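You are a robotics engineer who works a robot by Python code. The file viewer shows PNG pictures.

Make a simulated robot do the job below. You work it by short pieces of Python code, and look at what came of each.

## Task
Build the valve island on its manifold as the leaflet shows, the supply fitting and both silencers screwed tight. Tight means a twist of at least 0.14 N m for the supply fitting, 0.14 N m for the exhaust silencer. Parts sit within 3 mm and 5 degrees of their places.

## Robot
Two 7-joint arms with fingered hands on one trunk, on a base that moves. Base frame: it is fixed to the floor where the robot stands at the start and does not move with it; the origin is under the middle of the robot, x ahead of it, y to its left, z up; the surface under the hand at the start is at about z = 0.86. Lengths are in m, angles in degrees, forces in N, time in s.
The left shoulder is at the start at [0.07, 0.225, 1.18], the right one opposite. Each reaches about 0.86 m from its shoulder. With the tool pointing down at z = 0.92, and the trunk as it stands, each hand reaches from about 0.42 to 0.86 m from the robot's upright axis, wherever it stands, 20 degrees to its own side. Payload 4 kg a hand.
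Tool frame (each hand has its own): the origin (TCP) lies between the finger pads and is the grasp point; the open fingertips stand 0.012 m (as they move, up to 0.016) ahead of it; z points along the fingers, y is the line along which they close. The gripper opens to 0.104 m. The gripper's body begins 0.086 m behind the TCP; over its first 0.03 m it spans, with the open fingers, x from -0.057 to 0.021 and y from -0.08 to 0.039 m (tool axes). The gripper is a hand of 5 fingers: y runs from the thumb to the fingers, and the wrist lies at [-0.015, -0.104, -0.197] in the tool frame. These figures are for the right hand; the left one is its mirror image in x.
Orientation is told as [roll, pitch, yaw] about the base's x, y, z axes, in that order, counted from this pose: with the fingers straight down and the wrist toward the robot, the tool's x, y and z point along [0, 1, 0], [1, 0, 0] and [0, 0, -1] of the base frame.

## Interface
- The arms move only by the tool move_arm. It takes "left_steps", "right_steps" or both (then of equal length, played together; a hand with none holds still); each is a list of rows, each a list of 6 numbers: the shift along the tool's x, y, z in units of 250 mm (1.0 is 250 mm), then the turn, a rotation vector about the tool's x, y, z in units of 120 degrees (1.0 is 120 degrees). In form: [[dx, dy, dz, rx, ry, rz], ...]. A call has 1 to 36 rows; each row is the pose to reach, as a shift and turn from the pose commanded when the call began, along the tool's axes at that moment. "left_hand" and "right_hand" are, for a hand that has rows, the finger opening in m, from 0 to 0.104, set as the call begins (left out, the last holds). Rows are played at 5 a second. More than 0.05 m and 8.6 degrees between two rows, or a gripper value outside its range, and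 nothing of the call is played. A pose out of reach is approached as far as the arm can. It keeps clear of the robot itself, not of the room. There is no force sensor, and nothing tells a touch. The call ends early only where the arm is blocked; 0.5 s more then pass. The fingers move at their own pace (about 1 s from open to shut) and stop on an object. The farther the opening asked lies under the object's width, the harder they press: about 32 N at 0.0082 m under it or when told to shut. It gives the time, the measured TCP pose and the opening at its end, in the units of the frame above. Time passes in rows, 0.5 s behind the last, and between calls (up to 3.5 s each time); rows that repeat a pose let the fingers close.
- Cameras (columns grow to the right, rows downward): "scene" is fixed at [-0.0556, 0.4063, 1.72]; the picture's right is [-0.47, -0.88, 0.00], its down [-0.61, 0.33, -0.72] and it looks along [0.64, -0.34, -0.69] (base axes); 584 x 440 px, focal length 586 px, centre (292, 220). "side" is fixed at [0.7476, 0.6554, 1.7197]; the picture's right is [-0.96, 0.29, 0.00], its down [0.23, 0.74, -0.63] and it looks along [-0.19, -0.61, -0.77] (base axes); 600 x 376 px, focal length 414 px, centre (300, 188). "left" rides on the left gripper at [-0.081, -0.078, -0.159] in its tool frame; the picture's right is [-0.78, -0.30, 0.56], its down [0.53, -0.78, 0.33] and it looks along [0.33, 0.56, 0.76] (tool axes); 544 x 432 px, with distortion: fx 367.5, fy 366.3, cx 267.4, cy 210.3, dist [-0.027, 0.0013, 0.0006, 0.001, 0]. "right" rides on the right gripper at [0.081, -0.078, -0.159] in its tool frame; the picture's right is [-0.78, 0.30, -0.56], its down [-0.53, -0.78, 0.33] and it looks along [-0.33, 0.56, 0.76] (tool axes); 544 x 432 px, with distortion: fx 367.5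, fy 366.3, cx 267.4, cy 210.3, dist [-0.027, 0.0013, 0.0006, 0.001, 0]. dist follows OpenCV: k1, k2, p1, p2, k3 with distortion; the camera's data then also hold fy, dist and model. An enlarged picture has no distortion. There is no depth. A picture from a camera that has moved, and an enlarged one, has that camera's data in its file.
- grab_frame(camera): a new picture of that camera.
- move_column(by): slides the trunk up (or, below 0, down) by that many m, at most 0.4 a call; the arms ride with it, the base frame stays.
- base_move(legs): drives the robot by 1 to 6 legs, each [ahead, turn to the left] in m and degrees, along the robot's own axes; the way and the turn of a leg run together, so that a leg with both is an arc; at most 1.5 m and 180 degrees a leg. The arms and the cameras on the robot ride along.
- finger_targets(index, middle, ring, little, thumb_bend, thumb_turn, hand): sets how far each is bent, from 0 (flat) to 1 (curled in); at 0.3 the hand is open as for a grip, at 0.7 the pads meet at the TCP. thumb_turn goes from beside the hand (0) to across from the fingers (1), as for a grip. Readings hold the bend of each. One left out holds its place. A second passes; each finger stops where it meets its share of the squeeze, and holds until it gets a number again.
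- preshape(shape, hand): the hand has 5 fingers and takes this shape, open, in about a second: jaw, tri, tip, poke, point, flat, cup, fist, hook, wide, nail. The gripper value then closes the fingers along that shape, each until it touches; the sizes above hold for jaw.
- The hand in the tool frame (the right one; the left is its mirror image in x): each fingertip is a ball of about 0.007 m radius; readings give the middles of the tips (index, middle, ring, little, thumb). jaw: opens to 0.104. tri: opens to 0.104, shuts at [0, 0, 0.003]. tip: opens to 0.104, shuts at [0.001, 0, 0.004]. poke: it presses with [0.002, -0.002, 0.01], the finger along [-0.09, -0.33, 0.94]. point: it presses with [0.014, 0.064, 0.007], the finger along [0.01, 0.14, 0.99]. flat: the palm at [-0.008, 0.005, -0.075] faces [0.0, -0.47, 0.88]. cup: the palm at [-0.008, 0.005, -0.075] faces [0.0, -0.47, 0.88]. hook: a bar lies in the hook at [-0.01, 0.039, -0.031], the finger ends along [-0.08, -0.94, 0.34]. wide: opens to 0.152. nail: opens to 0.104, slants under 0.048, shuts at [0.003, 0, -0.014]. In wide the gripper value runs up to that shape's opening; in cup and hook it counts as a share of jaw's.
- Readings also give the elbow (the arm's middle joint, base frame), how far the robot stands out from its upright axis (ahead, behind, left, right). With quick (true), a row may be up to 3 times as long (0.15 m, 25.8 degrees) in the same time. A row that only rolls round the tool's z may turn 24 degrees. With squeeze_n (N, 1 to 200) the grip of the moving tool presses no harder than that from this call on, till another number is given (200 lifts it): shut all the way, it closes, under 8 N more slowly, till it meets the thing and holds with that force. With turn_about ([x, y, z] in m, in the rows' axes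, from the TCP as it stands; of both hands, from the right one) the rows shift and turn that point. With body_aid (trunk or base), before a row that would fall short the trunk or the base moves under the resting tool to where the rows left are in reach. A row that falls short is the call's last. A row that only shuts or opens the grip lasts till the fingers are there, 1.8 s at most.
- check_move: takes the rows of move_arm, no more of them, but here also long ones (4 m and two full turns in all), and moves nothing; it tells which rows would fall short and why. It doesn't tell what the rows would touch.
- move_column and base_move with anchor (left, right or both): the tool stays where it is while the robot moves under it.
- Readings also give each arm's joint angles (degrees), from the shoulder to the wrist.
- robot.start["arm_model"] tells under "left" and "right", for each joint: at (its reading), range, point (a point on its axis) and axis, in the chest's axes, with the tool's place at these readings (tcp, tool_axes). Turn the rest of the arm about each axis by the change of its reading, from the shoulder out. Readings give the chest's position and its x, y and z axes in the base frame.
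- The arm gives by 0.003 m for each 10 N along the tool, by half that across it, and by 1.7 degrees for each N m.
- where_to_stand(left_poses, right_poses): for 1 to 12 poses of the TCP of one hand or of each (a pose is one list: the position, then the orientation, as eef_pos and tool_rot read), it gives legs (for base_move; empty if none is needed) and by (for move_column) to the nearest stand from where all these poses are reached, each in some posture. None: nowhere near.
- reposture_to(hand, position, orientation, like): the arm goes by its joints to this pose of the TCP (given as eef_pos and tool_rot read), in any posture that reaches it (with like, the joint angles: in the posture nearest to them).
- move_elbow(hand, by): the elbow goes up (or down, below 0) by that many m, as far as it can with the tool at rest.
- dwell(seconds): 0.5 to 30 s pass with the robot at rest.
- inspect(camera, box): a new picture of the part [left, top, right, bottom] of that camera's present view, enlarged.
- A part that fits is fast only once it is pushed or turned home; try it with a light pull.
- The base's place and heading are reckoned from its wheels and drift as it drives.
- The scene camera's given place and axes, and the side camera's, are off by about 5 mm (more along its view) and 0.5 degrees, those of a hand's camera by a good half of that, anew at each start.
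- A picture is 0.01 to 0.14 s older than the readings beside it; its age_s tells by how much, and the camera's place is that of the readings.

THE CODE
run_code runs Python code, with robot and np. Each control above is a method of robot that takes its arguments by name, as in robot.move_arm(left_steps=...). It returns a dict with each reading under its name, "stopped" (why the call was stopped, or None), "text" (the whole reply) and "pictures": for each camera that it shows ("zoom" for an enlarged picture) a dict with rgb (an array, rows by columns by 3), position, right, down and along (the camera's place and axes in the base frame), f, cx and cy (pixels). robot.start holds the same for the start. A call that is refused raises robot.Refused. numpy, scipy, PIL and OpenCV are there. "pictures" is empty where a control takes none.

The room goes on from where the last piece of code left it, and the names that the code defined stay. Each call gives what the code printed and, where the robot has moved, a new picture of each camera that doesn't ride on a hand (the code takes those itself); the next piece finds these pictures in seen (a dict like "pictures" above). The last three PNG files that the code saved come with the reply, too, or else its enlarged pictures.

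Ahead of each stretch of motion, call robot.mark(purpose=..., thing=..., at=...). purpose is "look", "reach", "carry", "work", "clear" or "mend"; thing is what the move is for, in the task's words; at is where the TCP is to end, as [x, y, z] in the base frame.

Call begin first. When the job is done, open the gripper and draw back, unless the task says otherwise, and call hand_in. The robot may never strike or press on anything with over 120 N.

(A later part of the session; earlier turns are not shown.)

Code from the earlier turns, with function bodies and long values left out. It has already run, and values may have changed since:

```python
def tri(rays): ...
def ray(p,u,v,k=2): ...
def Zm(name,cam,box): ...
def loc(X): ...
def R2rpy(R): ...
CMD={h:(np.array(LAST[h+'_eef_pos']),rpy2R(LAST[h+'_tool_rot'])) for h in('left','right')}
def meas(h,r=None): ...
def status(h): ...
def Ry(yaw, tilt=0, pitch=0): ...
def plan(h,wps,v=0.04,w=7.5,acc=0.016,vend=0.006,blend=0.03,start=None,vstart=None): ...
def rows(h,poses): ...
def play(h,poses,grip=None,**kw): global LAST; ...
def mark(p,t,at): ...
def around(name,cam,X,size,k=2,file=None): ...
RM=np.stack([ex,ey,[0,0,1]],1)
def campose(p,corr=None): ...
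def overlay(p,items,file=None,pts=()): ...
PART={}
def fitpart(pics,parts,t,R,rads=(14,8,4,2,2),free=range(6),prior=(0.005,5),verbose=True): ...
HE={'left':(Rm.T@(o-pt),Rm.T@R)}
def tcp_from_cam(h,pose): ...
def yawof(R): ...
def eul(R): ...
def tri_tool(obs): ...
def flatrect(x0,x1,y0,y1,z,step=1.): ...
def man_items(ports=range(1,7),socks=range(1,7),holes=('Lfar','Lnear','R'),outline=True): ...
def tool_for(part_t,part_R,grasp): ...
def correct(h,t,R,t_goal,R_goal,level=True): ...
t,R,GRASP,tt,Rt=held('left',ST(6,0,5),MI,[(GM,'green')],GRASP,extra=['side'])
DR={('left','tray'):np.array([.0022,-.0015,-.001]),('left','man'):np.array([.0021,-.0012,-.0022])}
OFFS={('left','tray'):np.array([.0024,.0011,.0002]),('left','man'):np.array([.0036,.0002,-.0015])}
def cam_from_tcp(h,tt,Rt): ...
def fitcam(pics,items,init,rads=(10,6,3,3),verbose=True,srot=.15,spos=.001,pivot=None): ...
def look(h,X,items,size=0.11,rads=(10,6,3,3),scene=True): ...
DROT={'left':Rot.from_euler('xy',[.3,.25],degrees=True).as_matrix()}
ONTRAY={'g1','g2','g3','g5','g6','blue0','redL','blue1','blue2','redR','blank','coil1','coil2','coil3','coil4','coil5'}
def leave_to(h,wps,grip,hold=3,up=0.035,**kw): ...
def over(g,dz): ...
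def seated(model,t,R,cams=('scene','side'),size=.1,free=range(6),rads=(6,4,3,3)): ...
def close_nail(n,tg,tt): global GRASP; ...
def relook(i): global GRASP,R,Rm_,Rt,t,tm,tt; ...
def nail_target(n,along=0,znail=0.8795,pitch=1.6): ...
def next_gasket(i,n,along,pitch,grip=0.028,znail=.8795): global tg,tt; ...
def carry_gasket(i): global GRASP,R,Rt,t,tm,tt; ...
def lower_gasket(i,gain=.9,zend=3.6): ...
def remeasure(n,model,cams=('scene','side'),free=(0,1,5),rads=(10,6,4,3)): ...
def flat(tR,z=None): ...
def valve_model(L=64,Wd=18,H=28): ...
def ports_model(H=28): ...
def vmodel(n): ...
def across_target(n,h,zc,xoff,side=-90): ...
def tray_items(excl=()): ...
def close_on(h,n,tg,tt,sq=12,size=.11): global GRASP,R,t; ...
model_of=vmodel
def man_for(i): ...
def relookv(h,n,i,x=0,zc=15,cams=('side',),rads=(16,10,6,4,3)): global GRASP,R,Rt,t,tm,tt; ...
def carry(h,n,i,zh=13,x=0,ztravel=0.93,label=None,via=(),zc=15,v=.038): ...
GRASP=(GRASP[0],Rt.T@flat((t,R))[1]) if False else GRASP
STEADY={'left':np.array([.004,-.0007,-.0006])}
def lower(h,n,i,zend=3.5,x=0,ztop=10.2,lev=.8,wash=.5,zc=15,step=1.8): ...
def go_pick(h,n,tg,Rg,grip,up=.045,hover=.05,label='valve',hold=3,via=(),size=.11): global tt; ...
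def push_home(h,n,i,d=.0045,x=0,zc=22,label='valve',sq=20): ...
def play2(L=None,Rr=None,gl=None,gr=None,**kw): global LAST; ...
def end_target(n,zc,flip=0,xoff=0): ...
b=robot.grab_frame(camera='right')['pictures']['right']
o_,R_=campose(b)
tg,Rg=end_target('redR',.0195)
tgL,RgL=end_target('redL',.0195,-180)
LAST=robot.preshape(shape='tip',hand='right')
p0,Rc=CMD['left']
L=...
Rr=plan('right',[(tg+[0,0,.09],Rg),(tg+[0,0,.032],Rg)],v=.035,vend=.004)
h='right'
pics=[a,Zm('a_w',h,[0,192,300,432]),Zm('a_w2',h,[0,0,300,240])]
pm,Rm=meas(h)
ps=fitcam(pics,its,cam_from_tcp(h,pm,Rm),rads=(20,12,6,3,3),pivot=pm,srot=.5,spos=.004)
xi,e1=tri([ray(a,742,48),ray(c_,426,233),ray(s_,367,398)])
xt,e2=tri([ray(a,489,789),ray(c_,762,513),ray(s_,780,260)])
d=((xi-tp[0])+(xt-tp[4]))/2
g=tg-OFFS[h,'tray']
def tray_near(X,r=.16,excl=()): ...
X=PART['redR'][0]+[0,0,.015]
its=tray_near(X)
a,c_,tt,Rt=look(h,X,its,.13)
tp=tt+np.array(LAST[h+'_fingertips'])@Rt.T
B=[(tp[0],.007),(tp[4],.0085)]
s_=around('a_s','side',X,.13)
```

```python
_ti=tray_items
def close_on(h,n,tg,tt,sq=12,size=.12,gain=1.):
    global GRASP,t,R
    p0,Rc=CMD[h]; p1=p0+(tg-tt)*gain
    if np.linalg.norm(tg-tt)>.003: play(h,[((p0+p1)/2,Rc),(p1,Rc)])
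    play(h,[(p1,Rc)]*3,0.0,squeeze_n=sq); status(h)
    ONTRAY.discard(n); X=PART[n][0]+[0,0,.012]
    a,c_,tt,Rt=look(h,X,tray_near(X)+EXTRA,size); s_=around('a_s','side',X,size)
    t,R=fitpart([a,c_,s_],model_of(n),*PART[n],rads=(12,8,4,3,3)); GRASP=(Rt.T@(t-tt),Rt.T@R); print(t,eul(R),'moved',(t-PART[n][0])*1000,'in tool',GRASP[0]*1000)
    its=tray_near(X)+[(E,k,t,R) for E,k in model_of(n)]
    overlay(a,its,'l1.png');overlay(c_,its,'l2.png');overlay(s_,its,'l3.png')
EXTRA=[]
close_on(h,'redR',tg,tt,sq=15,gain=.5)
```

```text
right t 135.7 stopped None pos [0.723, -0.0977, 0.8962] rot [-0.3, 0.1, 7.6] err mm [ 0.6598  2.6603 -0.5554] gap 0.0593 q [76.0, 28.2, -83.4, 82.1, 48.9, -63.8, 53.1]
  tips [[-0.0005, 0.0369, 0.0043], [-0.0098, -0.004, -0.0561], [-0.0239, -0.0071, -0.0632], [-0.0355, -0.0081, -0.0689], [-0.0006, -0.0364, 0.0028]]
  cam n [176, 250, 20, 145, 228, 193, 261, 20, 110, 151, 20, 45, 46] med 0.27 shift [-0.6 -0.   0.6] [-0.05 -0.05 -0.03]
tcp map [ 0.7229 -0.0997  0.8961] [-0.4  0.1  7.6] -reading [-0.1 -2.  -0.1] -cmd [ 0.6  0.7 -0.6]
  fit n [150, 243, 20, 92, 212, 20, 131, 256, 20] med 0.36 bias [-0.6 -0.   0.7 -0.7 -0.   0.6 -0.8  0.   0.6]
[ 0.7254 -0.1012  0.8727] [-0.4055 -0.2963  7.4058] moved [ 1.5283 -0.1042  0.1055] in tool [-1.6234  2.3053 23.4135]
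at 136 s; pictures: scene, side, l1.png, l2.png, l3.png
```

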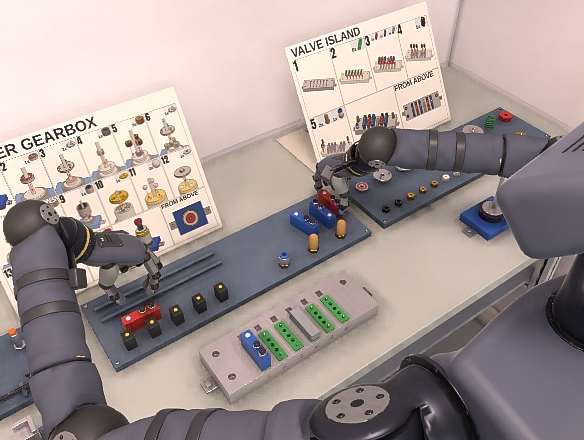

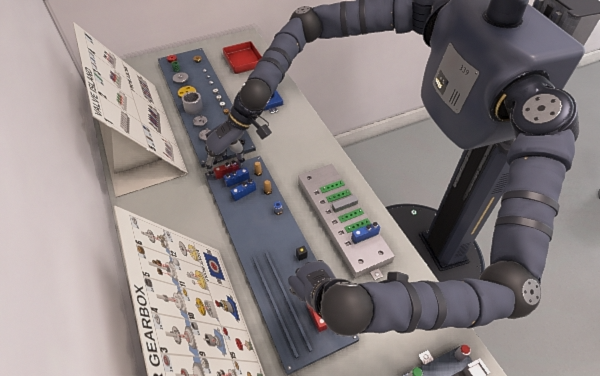

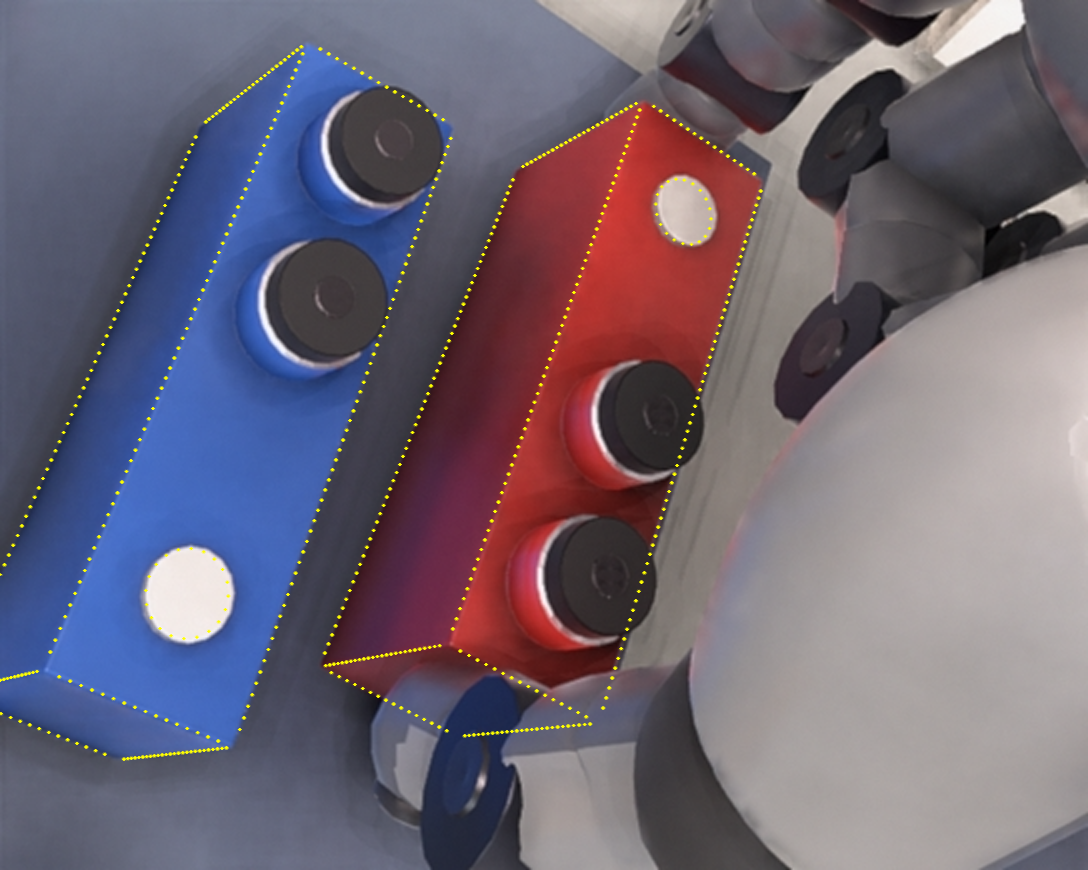

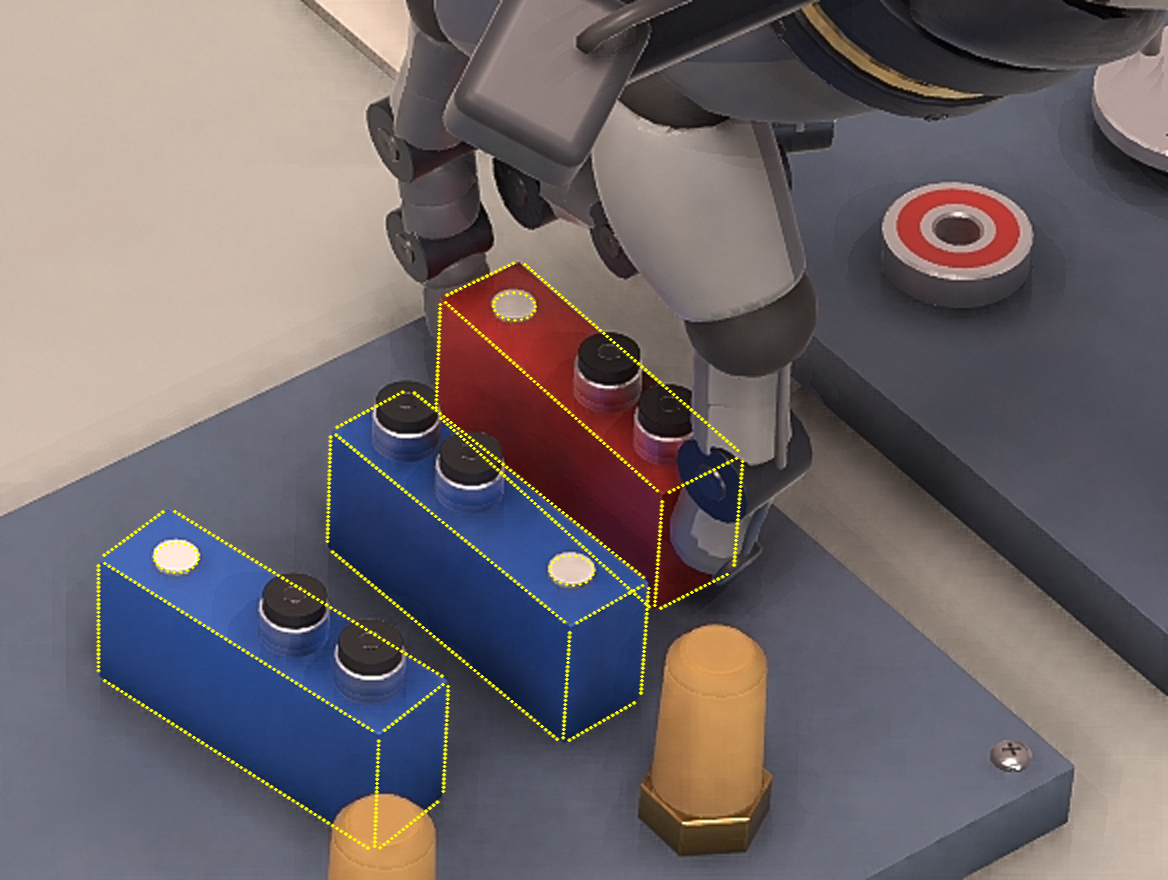

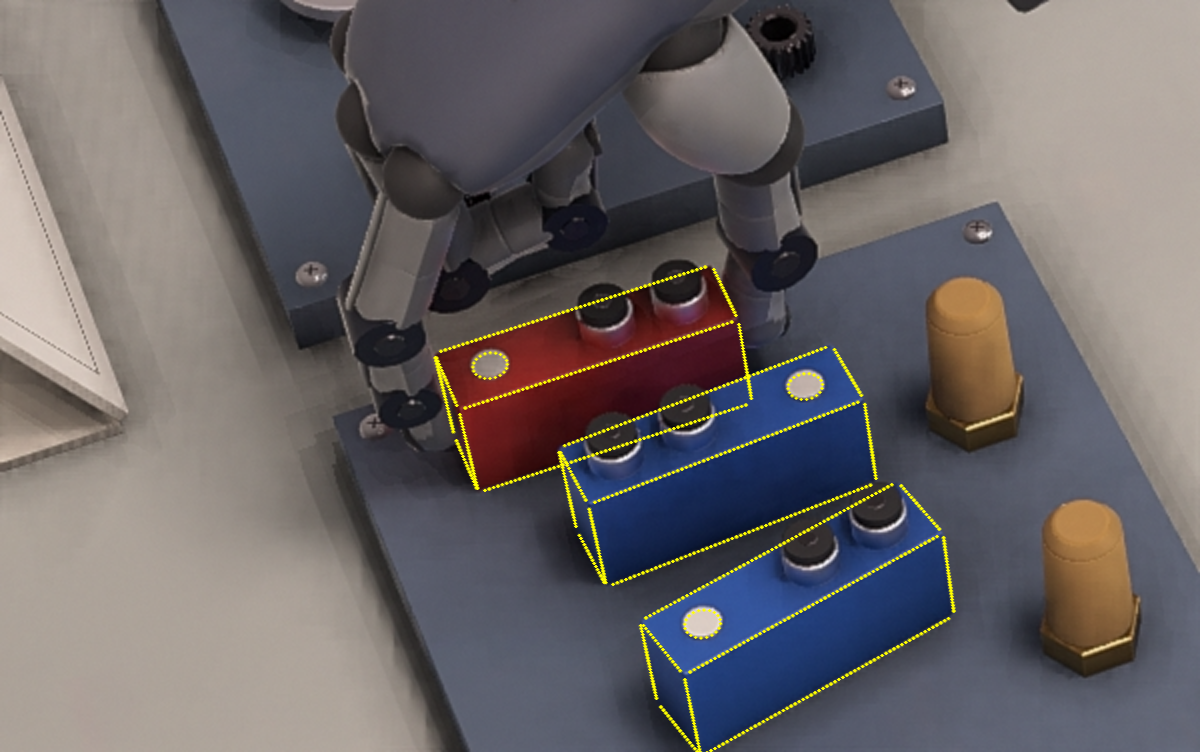

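```python
carry('right','redR',5,ztravel=.935,label='red valve',zc=20)
```

```text
right t 139.2 stopped None pos [0.4692, 0.0754, 0.927] rot [0.0, 0.6, 7.9] err mm [ 1.5003  0.677  -0.4025] gap 0.0594 q [80.2, 8.2, -92.2, 117.7, 43.9, -98.0, 98.7]
  tips [[-0.0005, 0.0369, 0.0043], [-0.0092, -0.0016, -0.0581], [-0.0255, -0.0048, -0.0656], [-0.0374, -0.0062, -0.0709], [-0.0006, -0.0364, 0.0028]]
  cam n [15, 17, 24, 91, 185, 28, 52, 143, 223, 73, 221, 19, 110, 20, 206, 130, 68, 58, 193, 20] med 0.62 shift [-2.1  1.2  0.4] [-0.49  0.03  0.03]
tcp map [0.4678 0.0747 0.9267] [-0.5  0.7  7.9] -reading [-1.4 -0.7 -0.3] -cmd [ 0.1 -0.  -0.7]
  fit n [150, 224, 20, 86, 187, 0, 143, 266, 20] med 0.34 bias [-0.6  0.   1.7 -0.9  0.  -0.  -0.6  0.   0.8]
part [0.4698 0.0735 0.9035] [0.1131 0.3753 7.8904] in tool [-1.2901  2.1138 23.1803] change [ 0.3333 -0.1915 -0.2332] [ 0.0271  0.647  -0.1387]
loc [-1.9492  1.896  13.4606] [0.1131 0.3753 0.4575]
  fit n [86, 190, 0, 143, 269, 20] med 0.29 bias [-0.7  0.   0.  -0.5  0.   0.7]
fixed cams only [-1.7164  1.9262 13.6498] [ 0.1365 -0.1646  0.6195]
at 139 s; pictures: scene, side, l1.png, l2.png, l3.png
```

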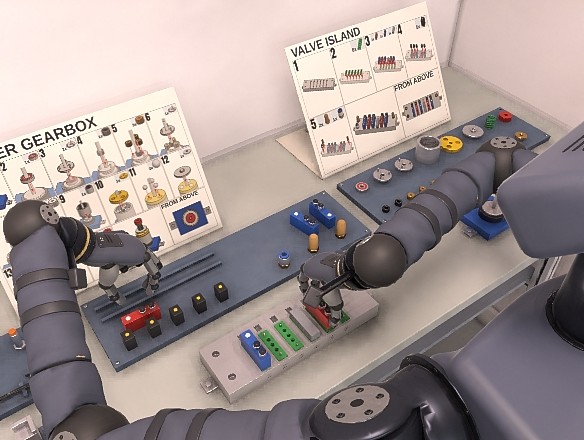

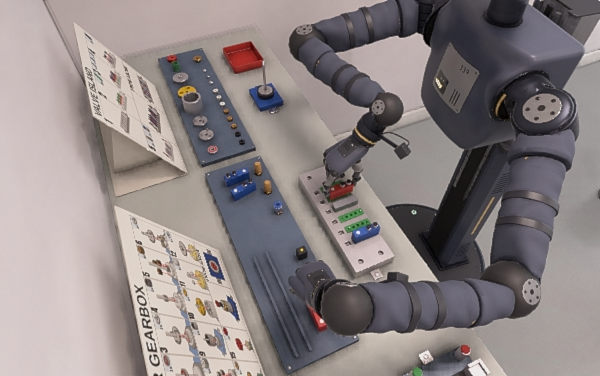

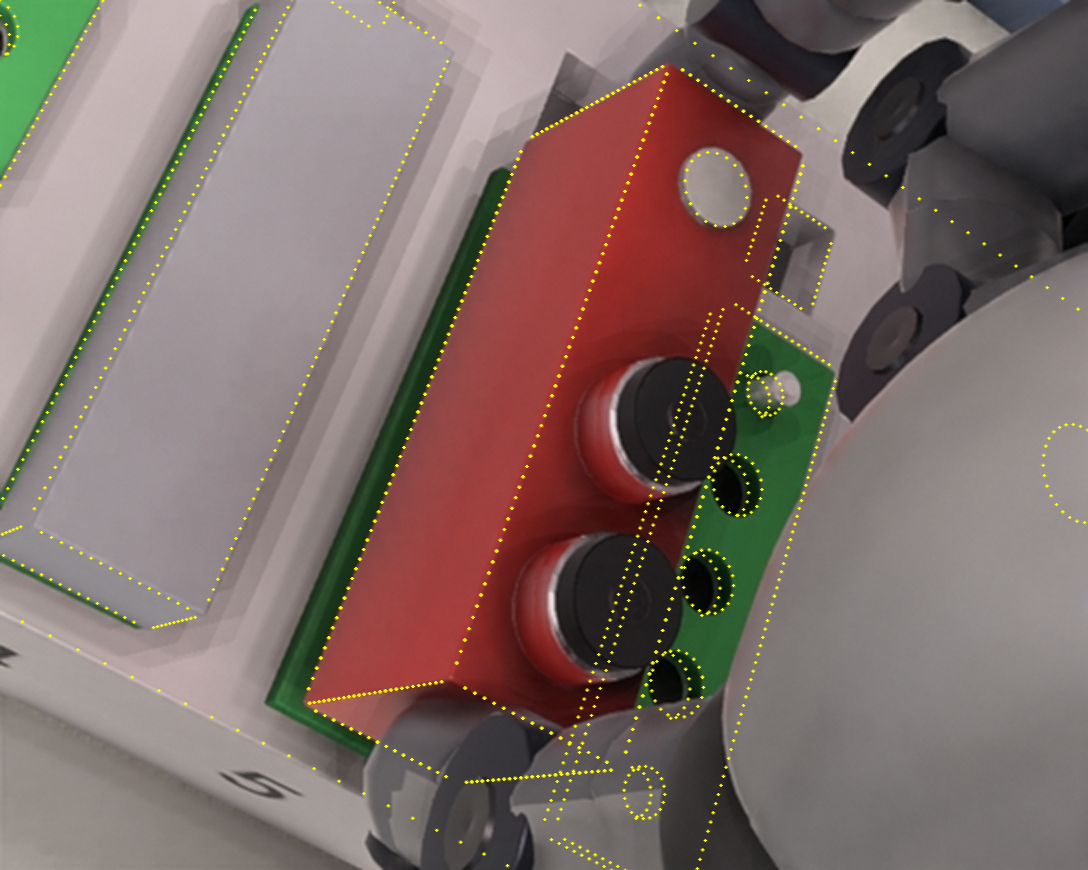

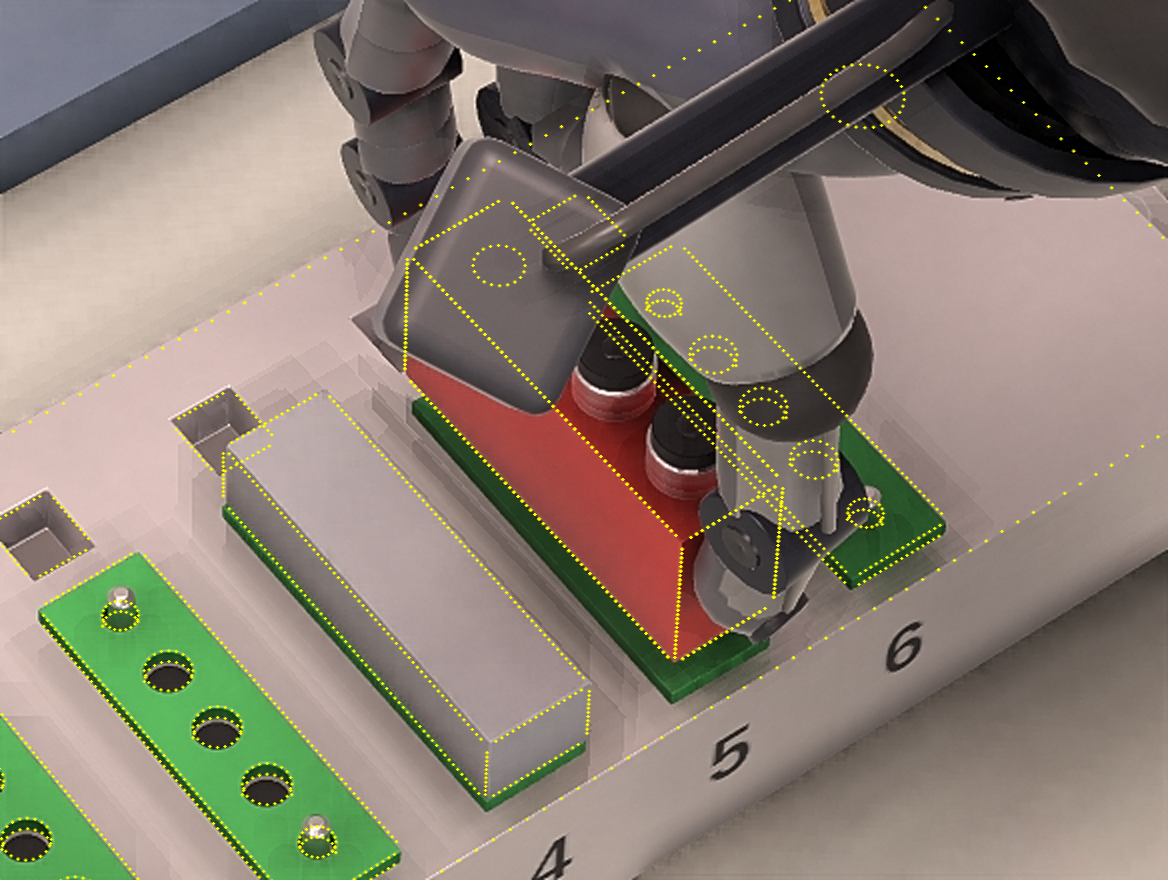

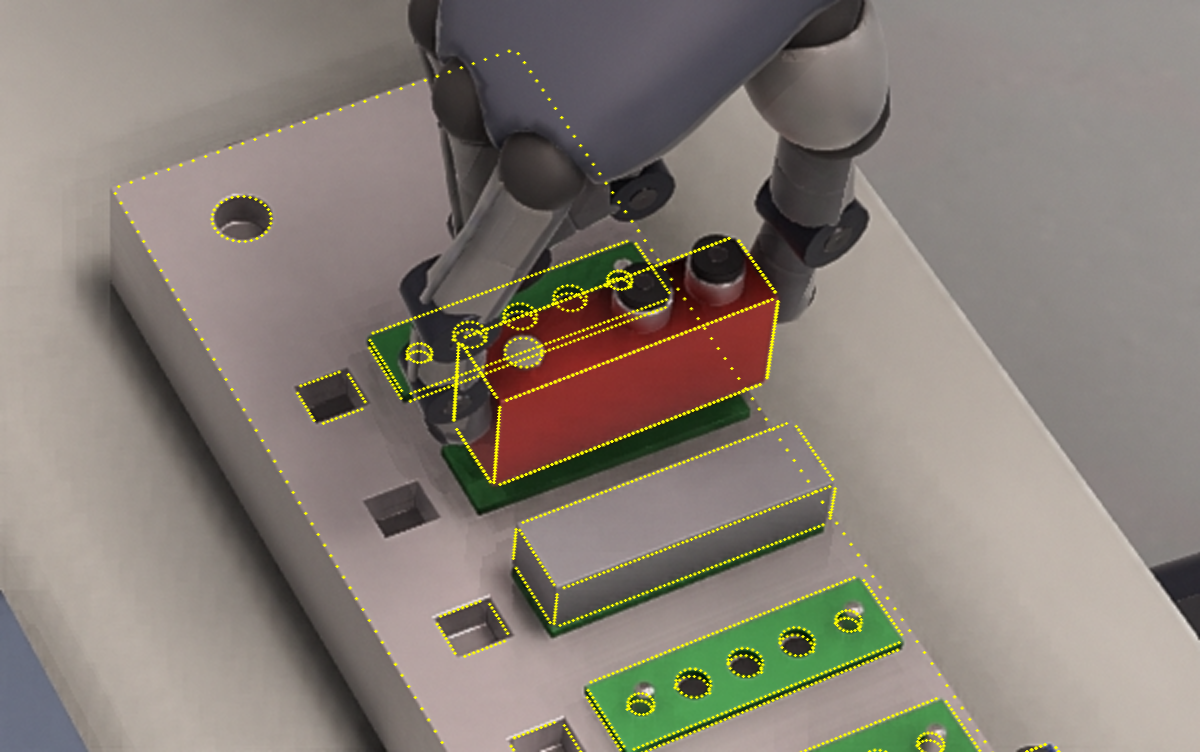

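```python
STEADY['right']=np.array([-.0014,-.0007,-.0003]); DR['right','man']=np.array([-.001,-.0008,-.0003])
lower('right','redR',5,zend=3.0,wash=.4,zc=20)
```

```text
right t 140.5 stopped None pos [0.4714, 0.0737, 0.9225] rot [-0.1, 0.1, 7.4] err mm [1.0557 0.2967 5.5704] gap 0.0584 q [79.8, 8.4, -92.9, 117.5, 42.7, -97.9, 99.0]
  tips [[-0.0005, 0.0369, 0.0043], [-0.0092, -0.0016, -0.0581], [-0.0255, -0.0048, -0.0656], [-0.0374, -0.0062, -0.0709], [-0.0006, -0.0364, 0.0028]]
  cam n [13, 22, 26, 78, 181, 26, 52, 142, 217, 57, 211, 8, 111, 12, 203, 128, 66, 58, 167, 20] med 0.57 shift [ 0.4 -0.6 -0.1] [-0.49  0.03  0.05]
tcp map [0.4708 0.0723 0.9221] [-0.6  0.2  7.5] -reading [-0.6 -1.4 -0.4] -cmd [ 0.5 -1.1  5.2]
  fit n [151, 221, 20, 75, 185, 0, 142, 268, 20] med 0.4 bias [-0.9  0.   1.5 -0.4  0.   0.  -0.4  0.   0.8]
part [0.4735 0.0712 0.8996] [ 0.2814 -0.0488  7.4093] in tool [-1.2301  2.6127 22.5483] change [ 0.06    0.4989 -0.632 ] [0.0809 0.2644 0.0098]
loc [ 1.4643 -0.8473  9.6039] [ 0.2814 -0.0488 -0.0236]
  fit n [75, 188, 0, 142, 264, 20] med 0.27 bias [-0.8  0.   0.  -0.5  0.   0.8]
fixed cams only [ 1.5965 -0.6229  9.7766] [ 0.5828 -0.4565  0.0465]
at 140 s; pictures: scene, side, l1.png, l2.png, l3.png
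```

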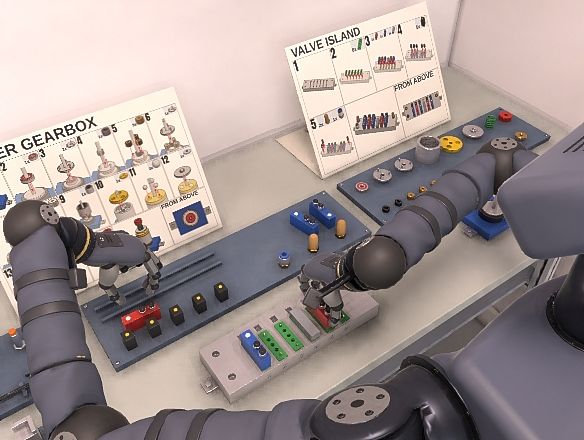

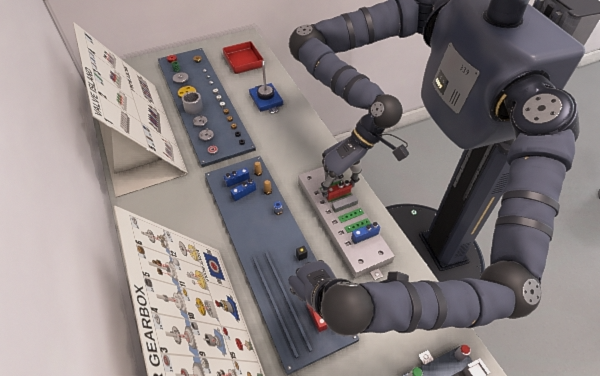

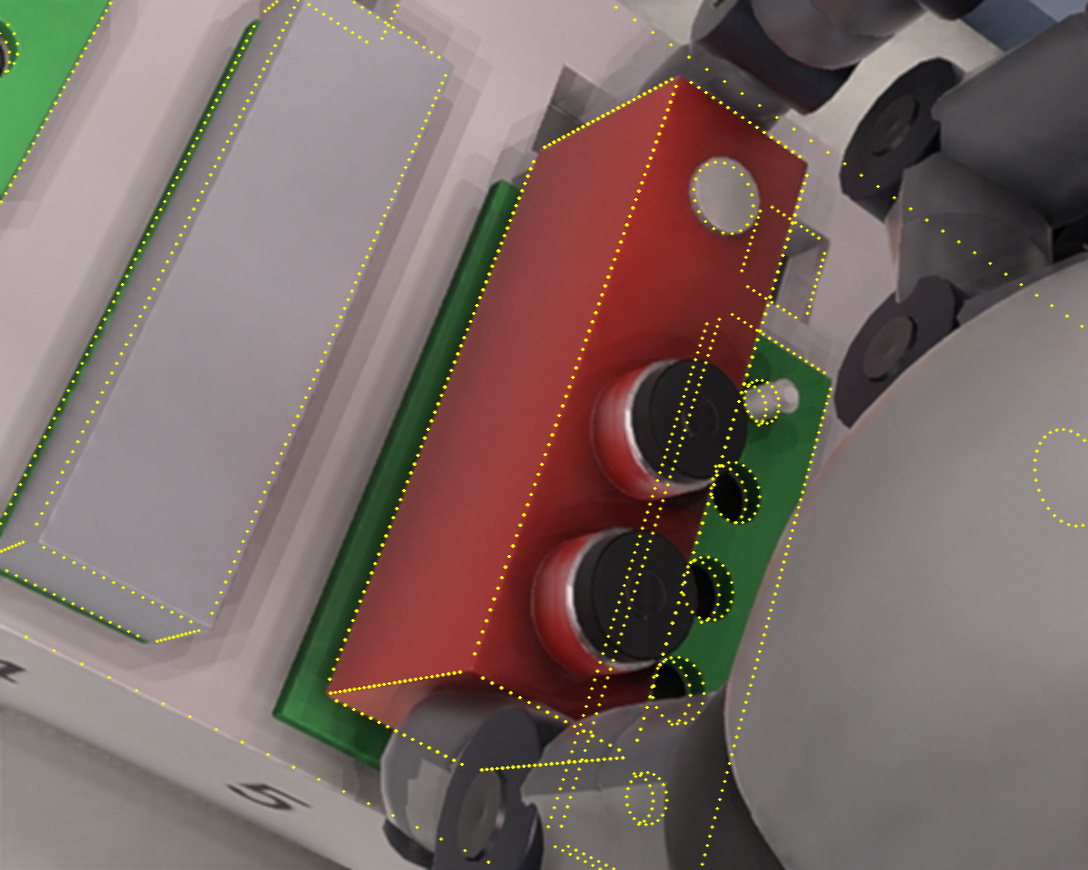

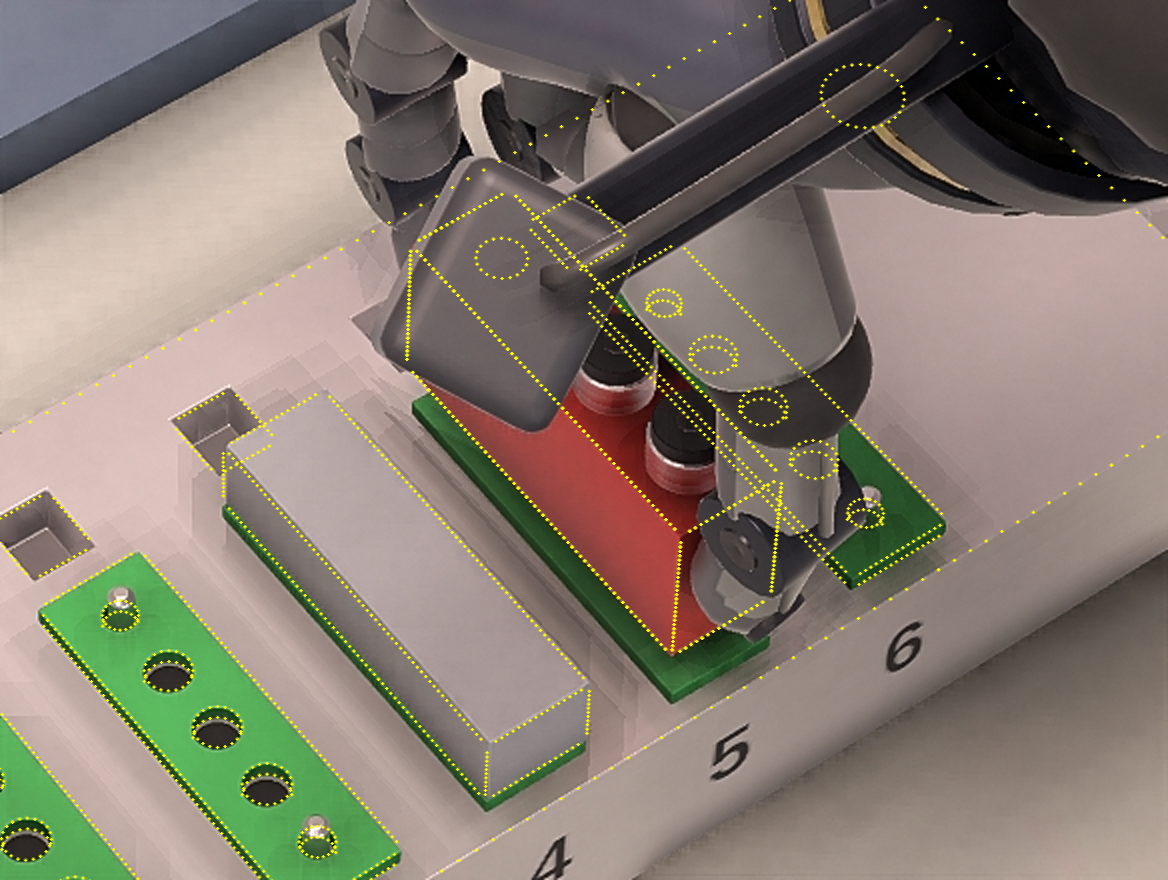

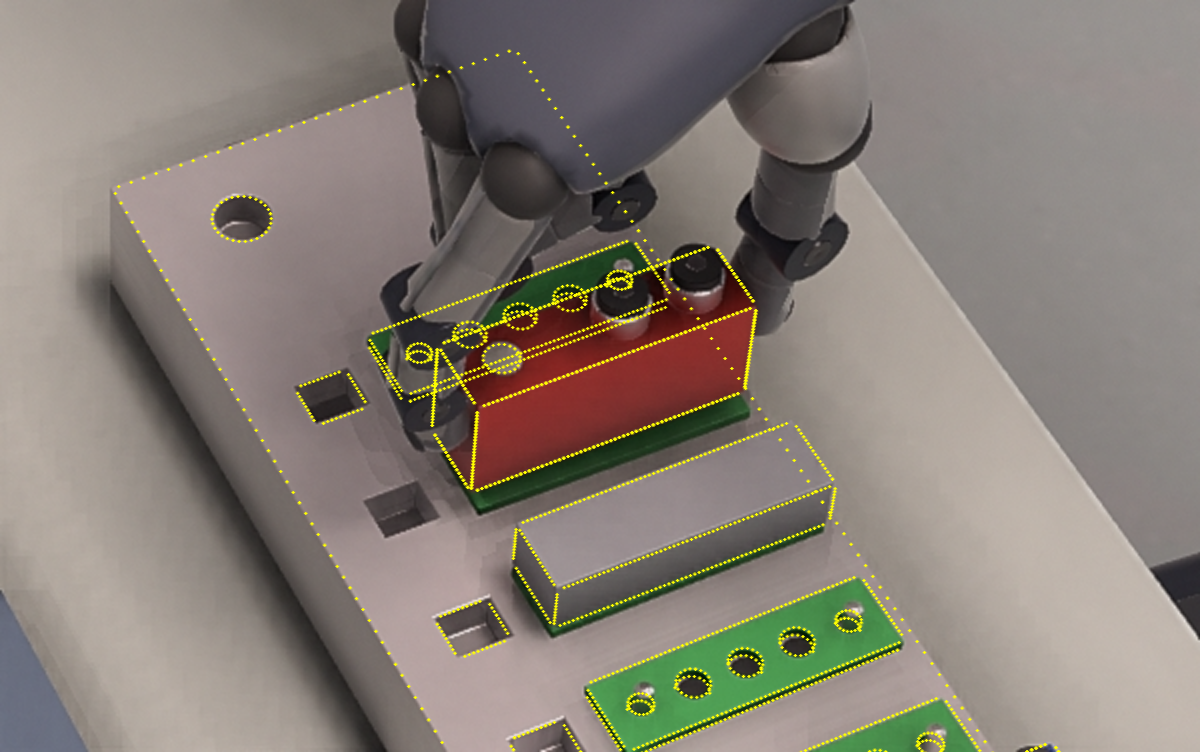

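```python
p0,Rc=CMD[h]; d=RM@np.array([-.0015,.0007,0])
mark('mend','red valve',p0+d)
play(h,[(p0+[0,0,.004],Rc),(p0+d*.6+[0,0,.0065],Rc),(p0+d+[0,0,.006],Rc),(p0+d+[0,0,.0045],Rc),(p0+d+[0,0,.003],Rc)]); status(h); relookv(h,'redR',5,0,20)
```

```text
right t 141.6 stopped None pos [0.4685, 0.0738, 0.9203] rot [-0.3, 0.2, 7.4] err mm [-0.2663 -0.1034  0.3704] gap 0.0584 q [79.6, 8.1, -92.9, 117.5, 42.7, -98.1, 99.1]
  tips [[-0.0005, 0.0369, 0.0043], [-0.0092, -0.0016, -0.0581], [-0.0255, -0.0048, -0.0656], [-0.0374, -0.0062, -0.0709], [-0.0006, -0.0364, 0.0028]]
  cam n [22, 23, 21, 90, 197, 20, 49, 130, 209, 71, 233, 9, 112, 17, 211, 128, 74, 55, 179, 20] med 0.61 shift [1.4 0.4 0.1] [-0.47 -0.11  0.08]
tcp map [0.4691 0.0732 0.9201] [-0.8  0.2  7.5] -reading [ 0.6 -0.6 -0.2] -cmd [ 0.3 -0.7  0.1]
  fit n [150, 229, 19, 79, 186, 0, 143, 264, 20] med 0.33 bias [-0.6 -0.   1.7 -1.1 -0.  -0.  -0.9  0.   0.7]
part [0.4716 0.072  0.8971] [-0.1125  0.0131  7.3985] in tool [-1.2764  2.4597 22.9284] change [-0.0463 -0.1531  0.3801] [ 0.0981 -0.1905  0.0342]
loc [-0.2881  0.1681  7.1445] [-0.1125  0.0131 -0.0344]
  fit n [78, 185, 0, 143, 262, 20] med 0.29 bias [-0.8  0.  -0.  -0.7  0.   0.7]
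fixed cams only [-0.1032  0.1563  7.3797] [-0.1168 -0.3477  0.099 ]
at 142 s; pictures: scene, side, l1.png, l2.png, l3.png
```

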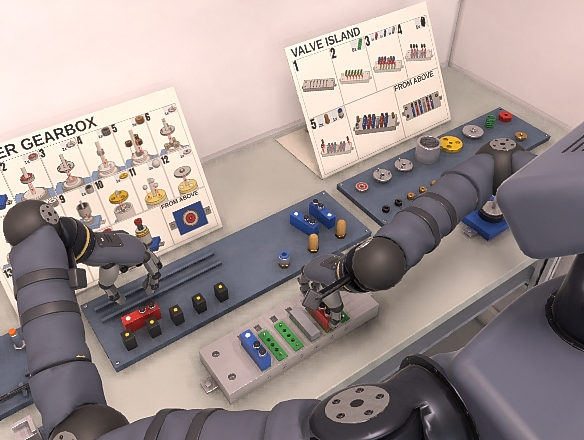

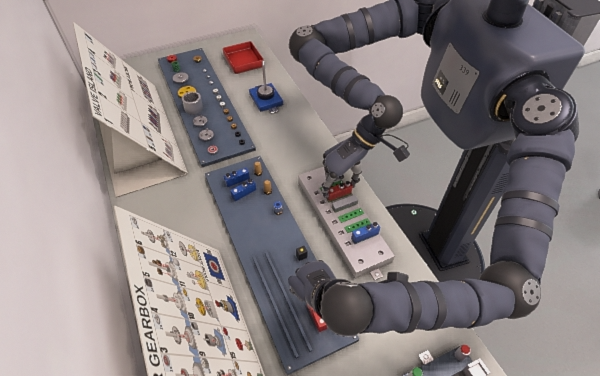

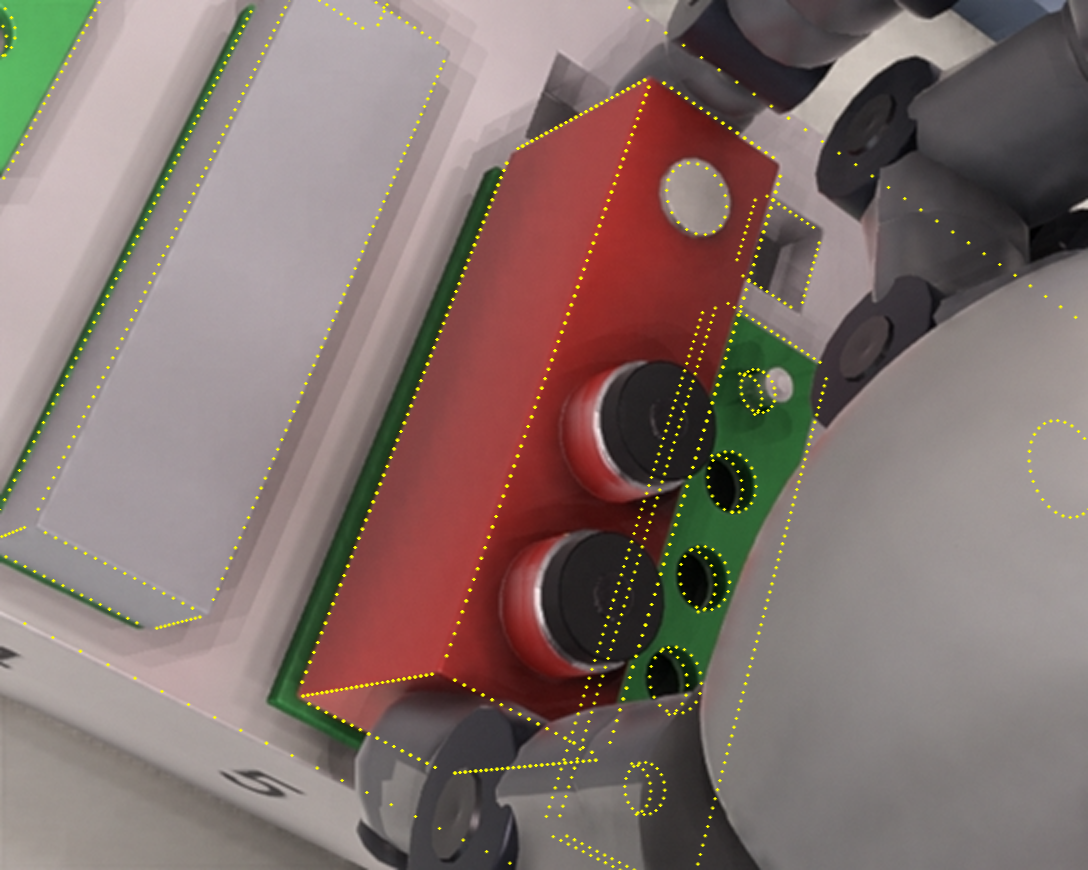

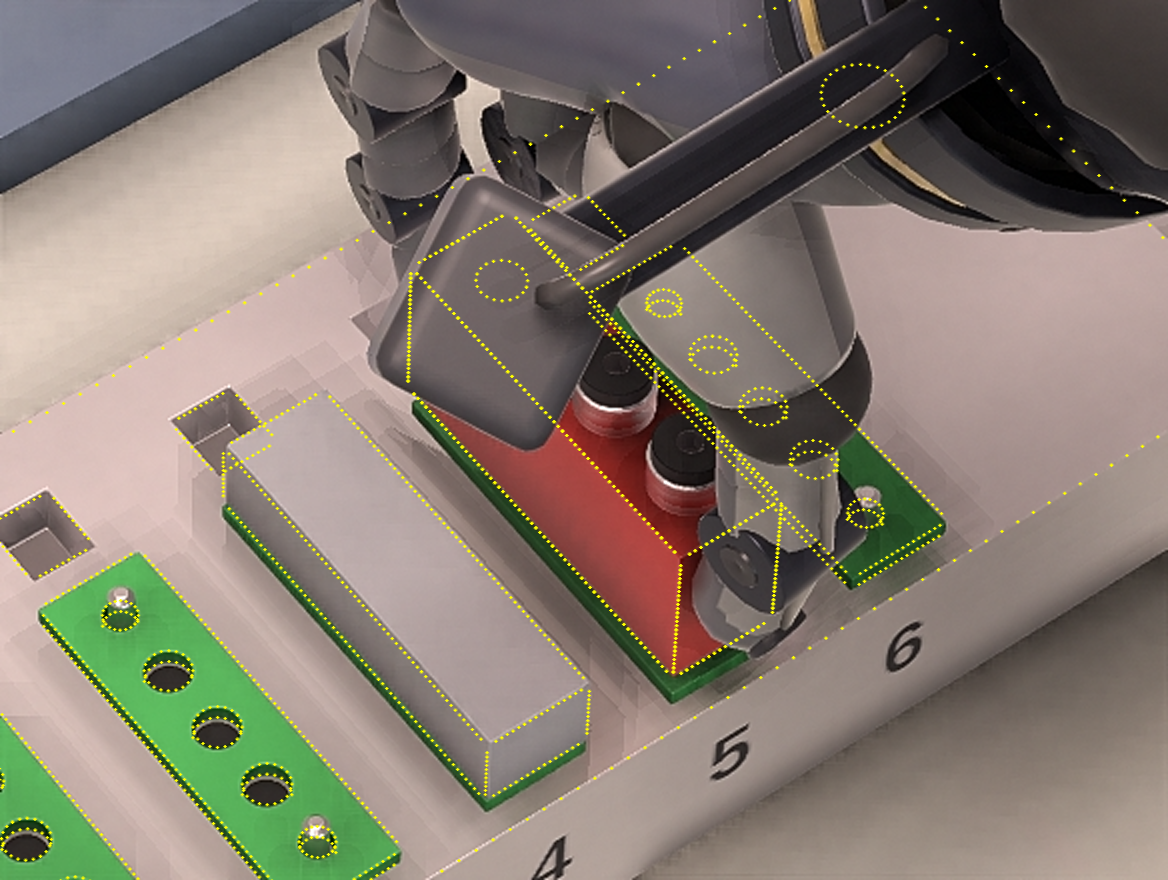

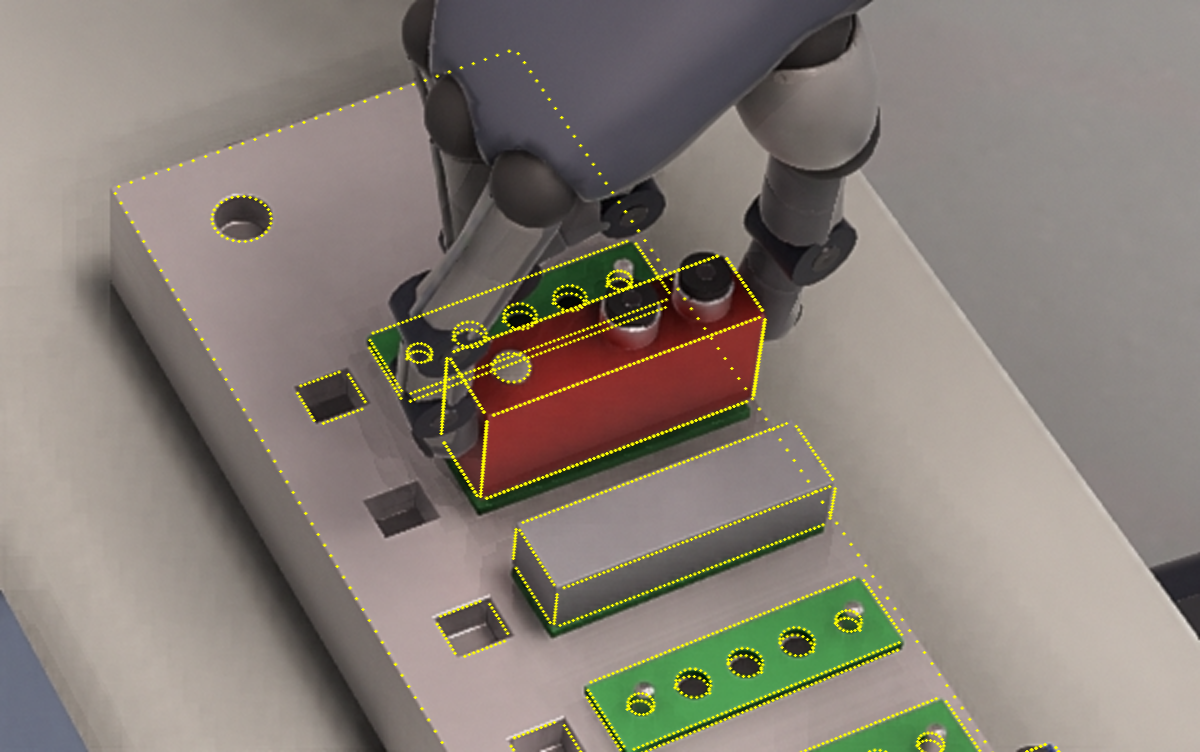

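```python
def seat(h,n,i,x=0,zc=20,zs=4.3,press=.0055,pull=.0022,label='valve',sq=20):
    p0,Rc=CMD[h]; ez=(meas(h)[0]-p0)[2]; pn=p0+[0,0,ez-(loc(t)[2]-zs)/1000]   # neutral with the part seated
    mark('work',label,tt+[0,0,-(loc(t)[2]-zs)/1000]); z0=p0[2]-pn[2]
    k=max(2,int(np.ceil((z0+press)/.0028))); zs_=list(np.linspace(z0,-press,k+1)[1:])
    play(h,[(pn+[0,0,z],Rc) for z in zs_],0.0,squeeze_n=sq); print('pressed, err',(meas(h)[0]-CMD[h][0])*1000)
    play(h,[(pn+[0,0,z],Rc) for z in (-press/3,pull)]); status(h); relookv(h,n,i,x,zc)
seat(h,'redR',5,label='red valve')
```

```text
pressed, err [-0.6663  0.9966  5.4445]
right t 143.1 stopped None pos [0.4693, 0.0738, 0.919] rot [-0.4, 0.2, 7.4] err mm [ 0.5337 -0.1034 -0.6555] gap 0.0557 q [79.2, 8.1, -93.1, 117.4, 42.3, -98.2, 99.1]
  tips [[-0.0005, 0.0369, 0.0043], [-0.0092, -0.0016, -0.0581], [-0.0255, -0.0048, -0.0656], [-0.0374, -0.0062, -0.0709], [-0.001, -0.0347, 0.0033]]
  cam n [31, 16, 29, 83, 206, 14, 39, 125, 204, 67, 225, 8, 112, 12, 212, 134, 78, 57, 179, 20] med 0.61 shift [ 0.3  0.4 -1.8] [-0.45 -0.06  0.02]
tcp map [0.4692 0.0734 0.917 ] [-0.9  0.2  7.4] -reading [-0.1 -0.4 -2. ] -cmd [ 0.4 -0.5 -2.7]
  fit n [149, 234, 20, 78, 190, 0, 143, 260, 20] med 0.42 bias [-0.8 -0.   1.6 -1.1 -0.   0.  -1.   0.   0.9]
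part [0.4719 0.0719 0.8938] [0.2043 0.0994 8.3565] in tool [-1.4694  2.5739 23.1844] change [-0.193   0.1143  0.2561] [ 0.0341  0.3886 -1.0164]
loc [-0.0732  0.0749  3.7819] [0.2043 0.0994 0.9235]
  fit n [77, 190, 0, 143, 261, 20] med 0.32 bias [-0.9 -0.   0.  -0.8  0.   0.9]
fixed cams only [0.1558 0.038  4.0661] [ 0.1423 -0.4228  1.0919]
at 143 s; pictures: scene, side, l1.png, l2.png, l3.png
```

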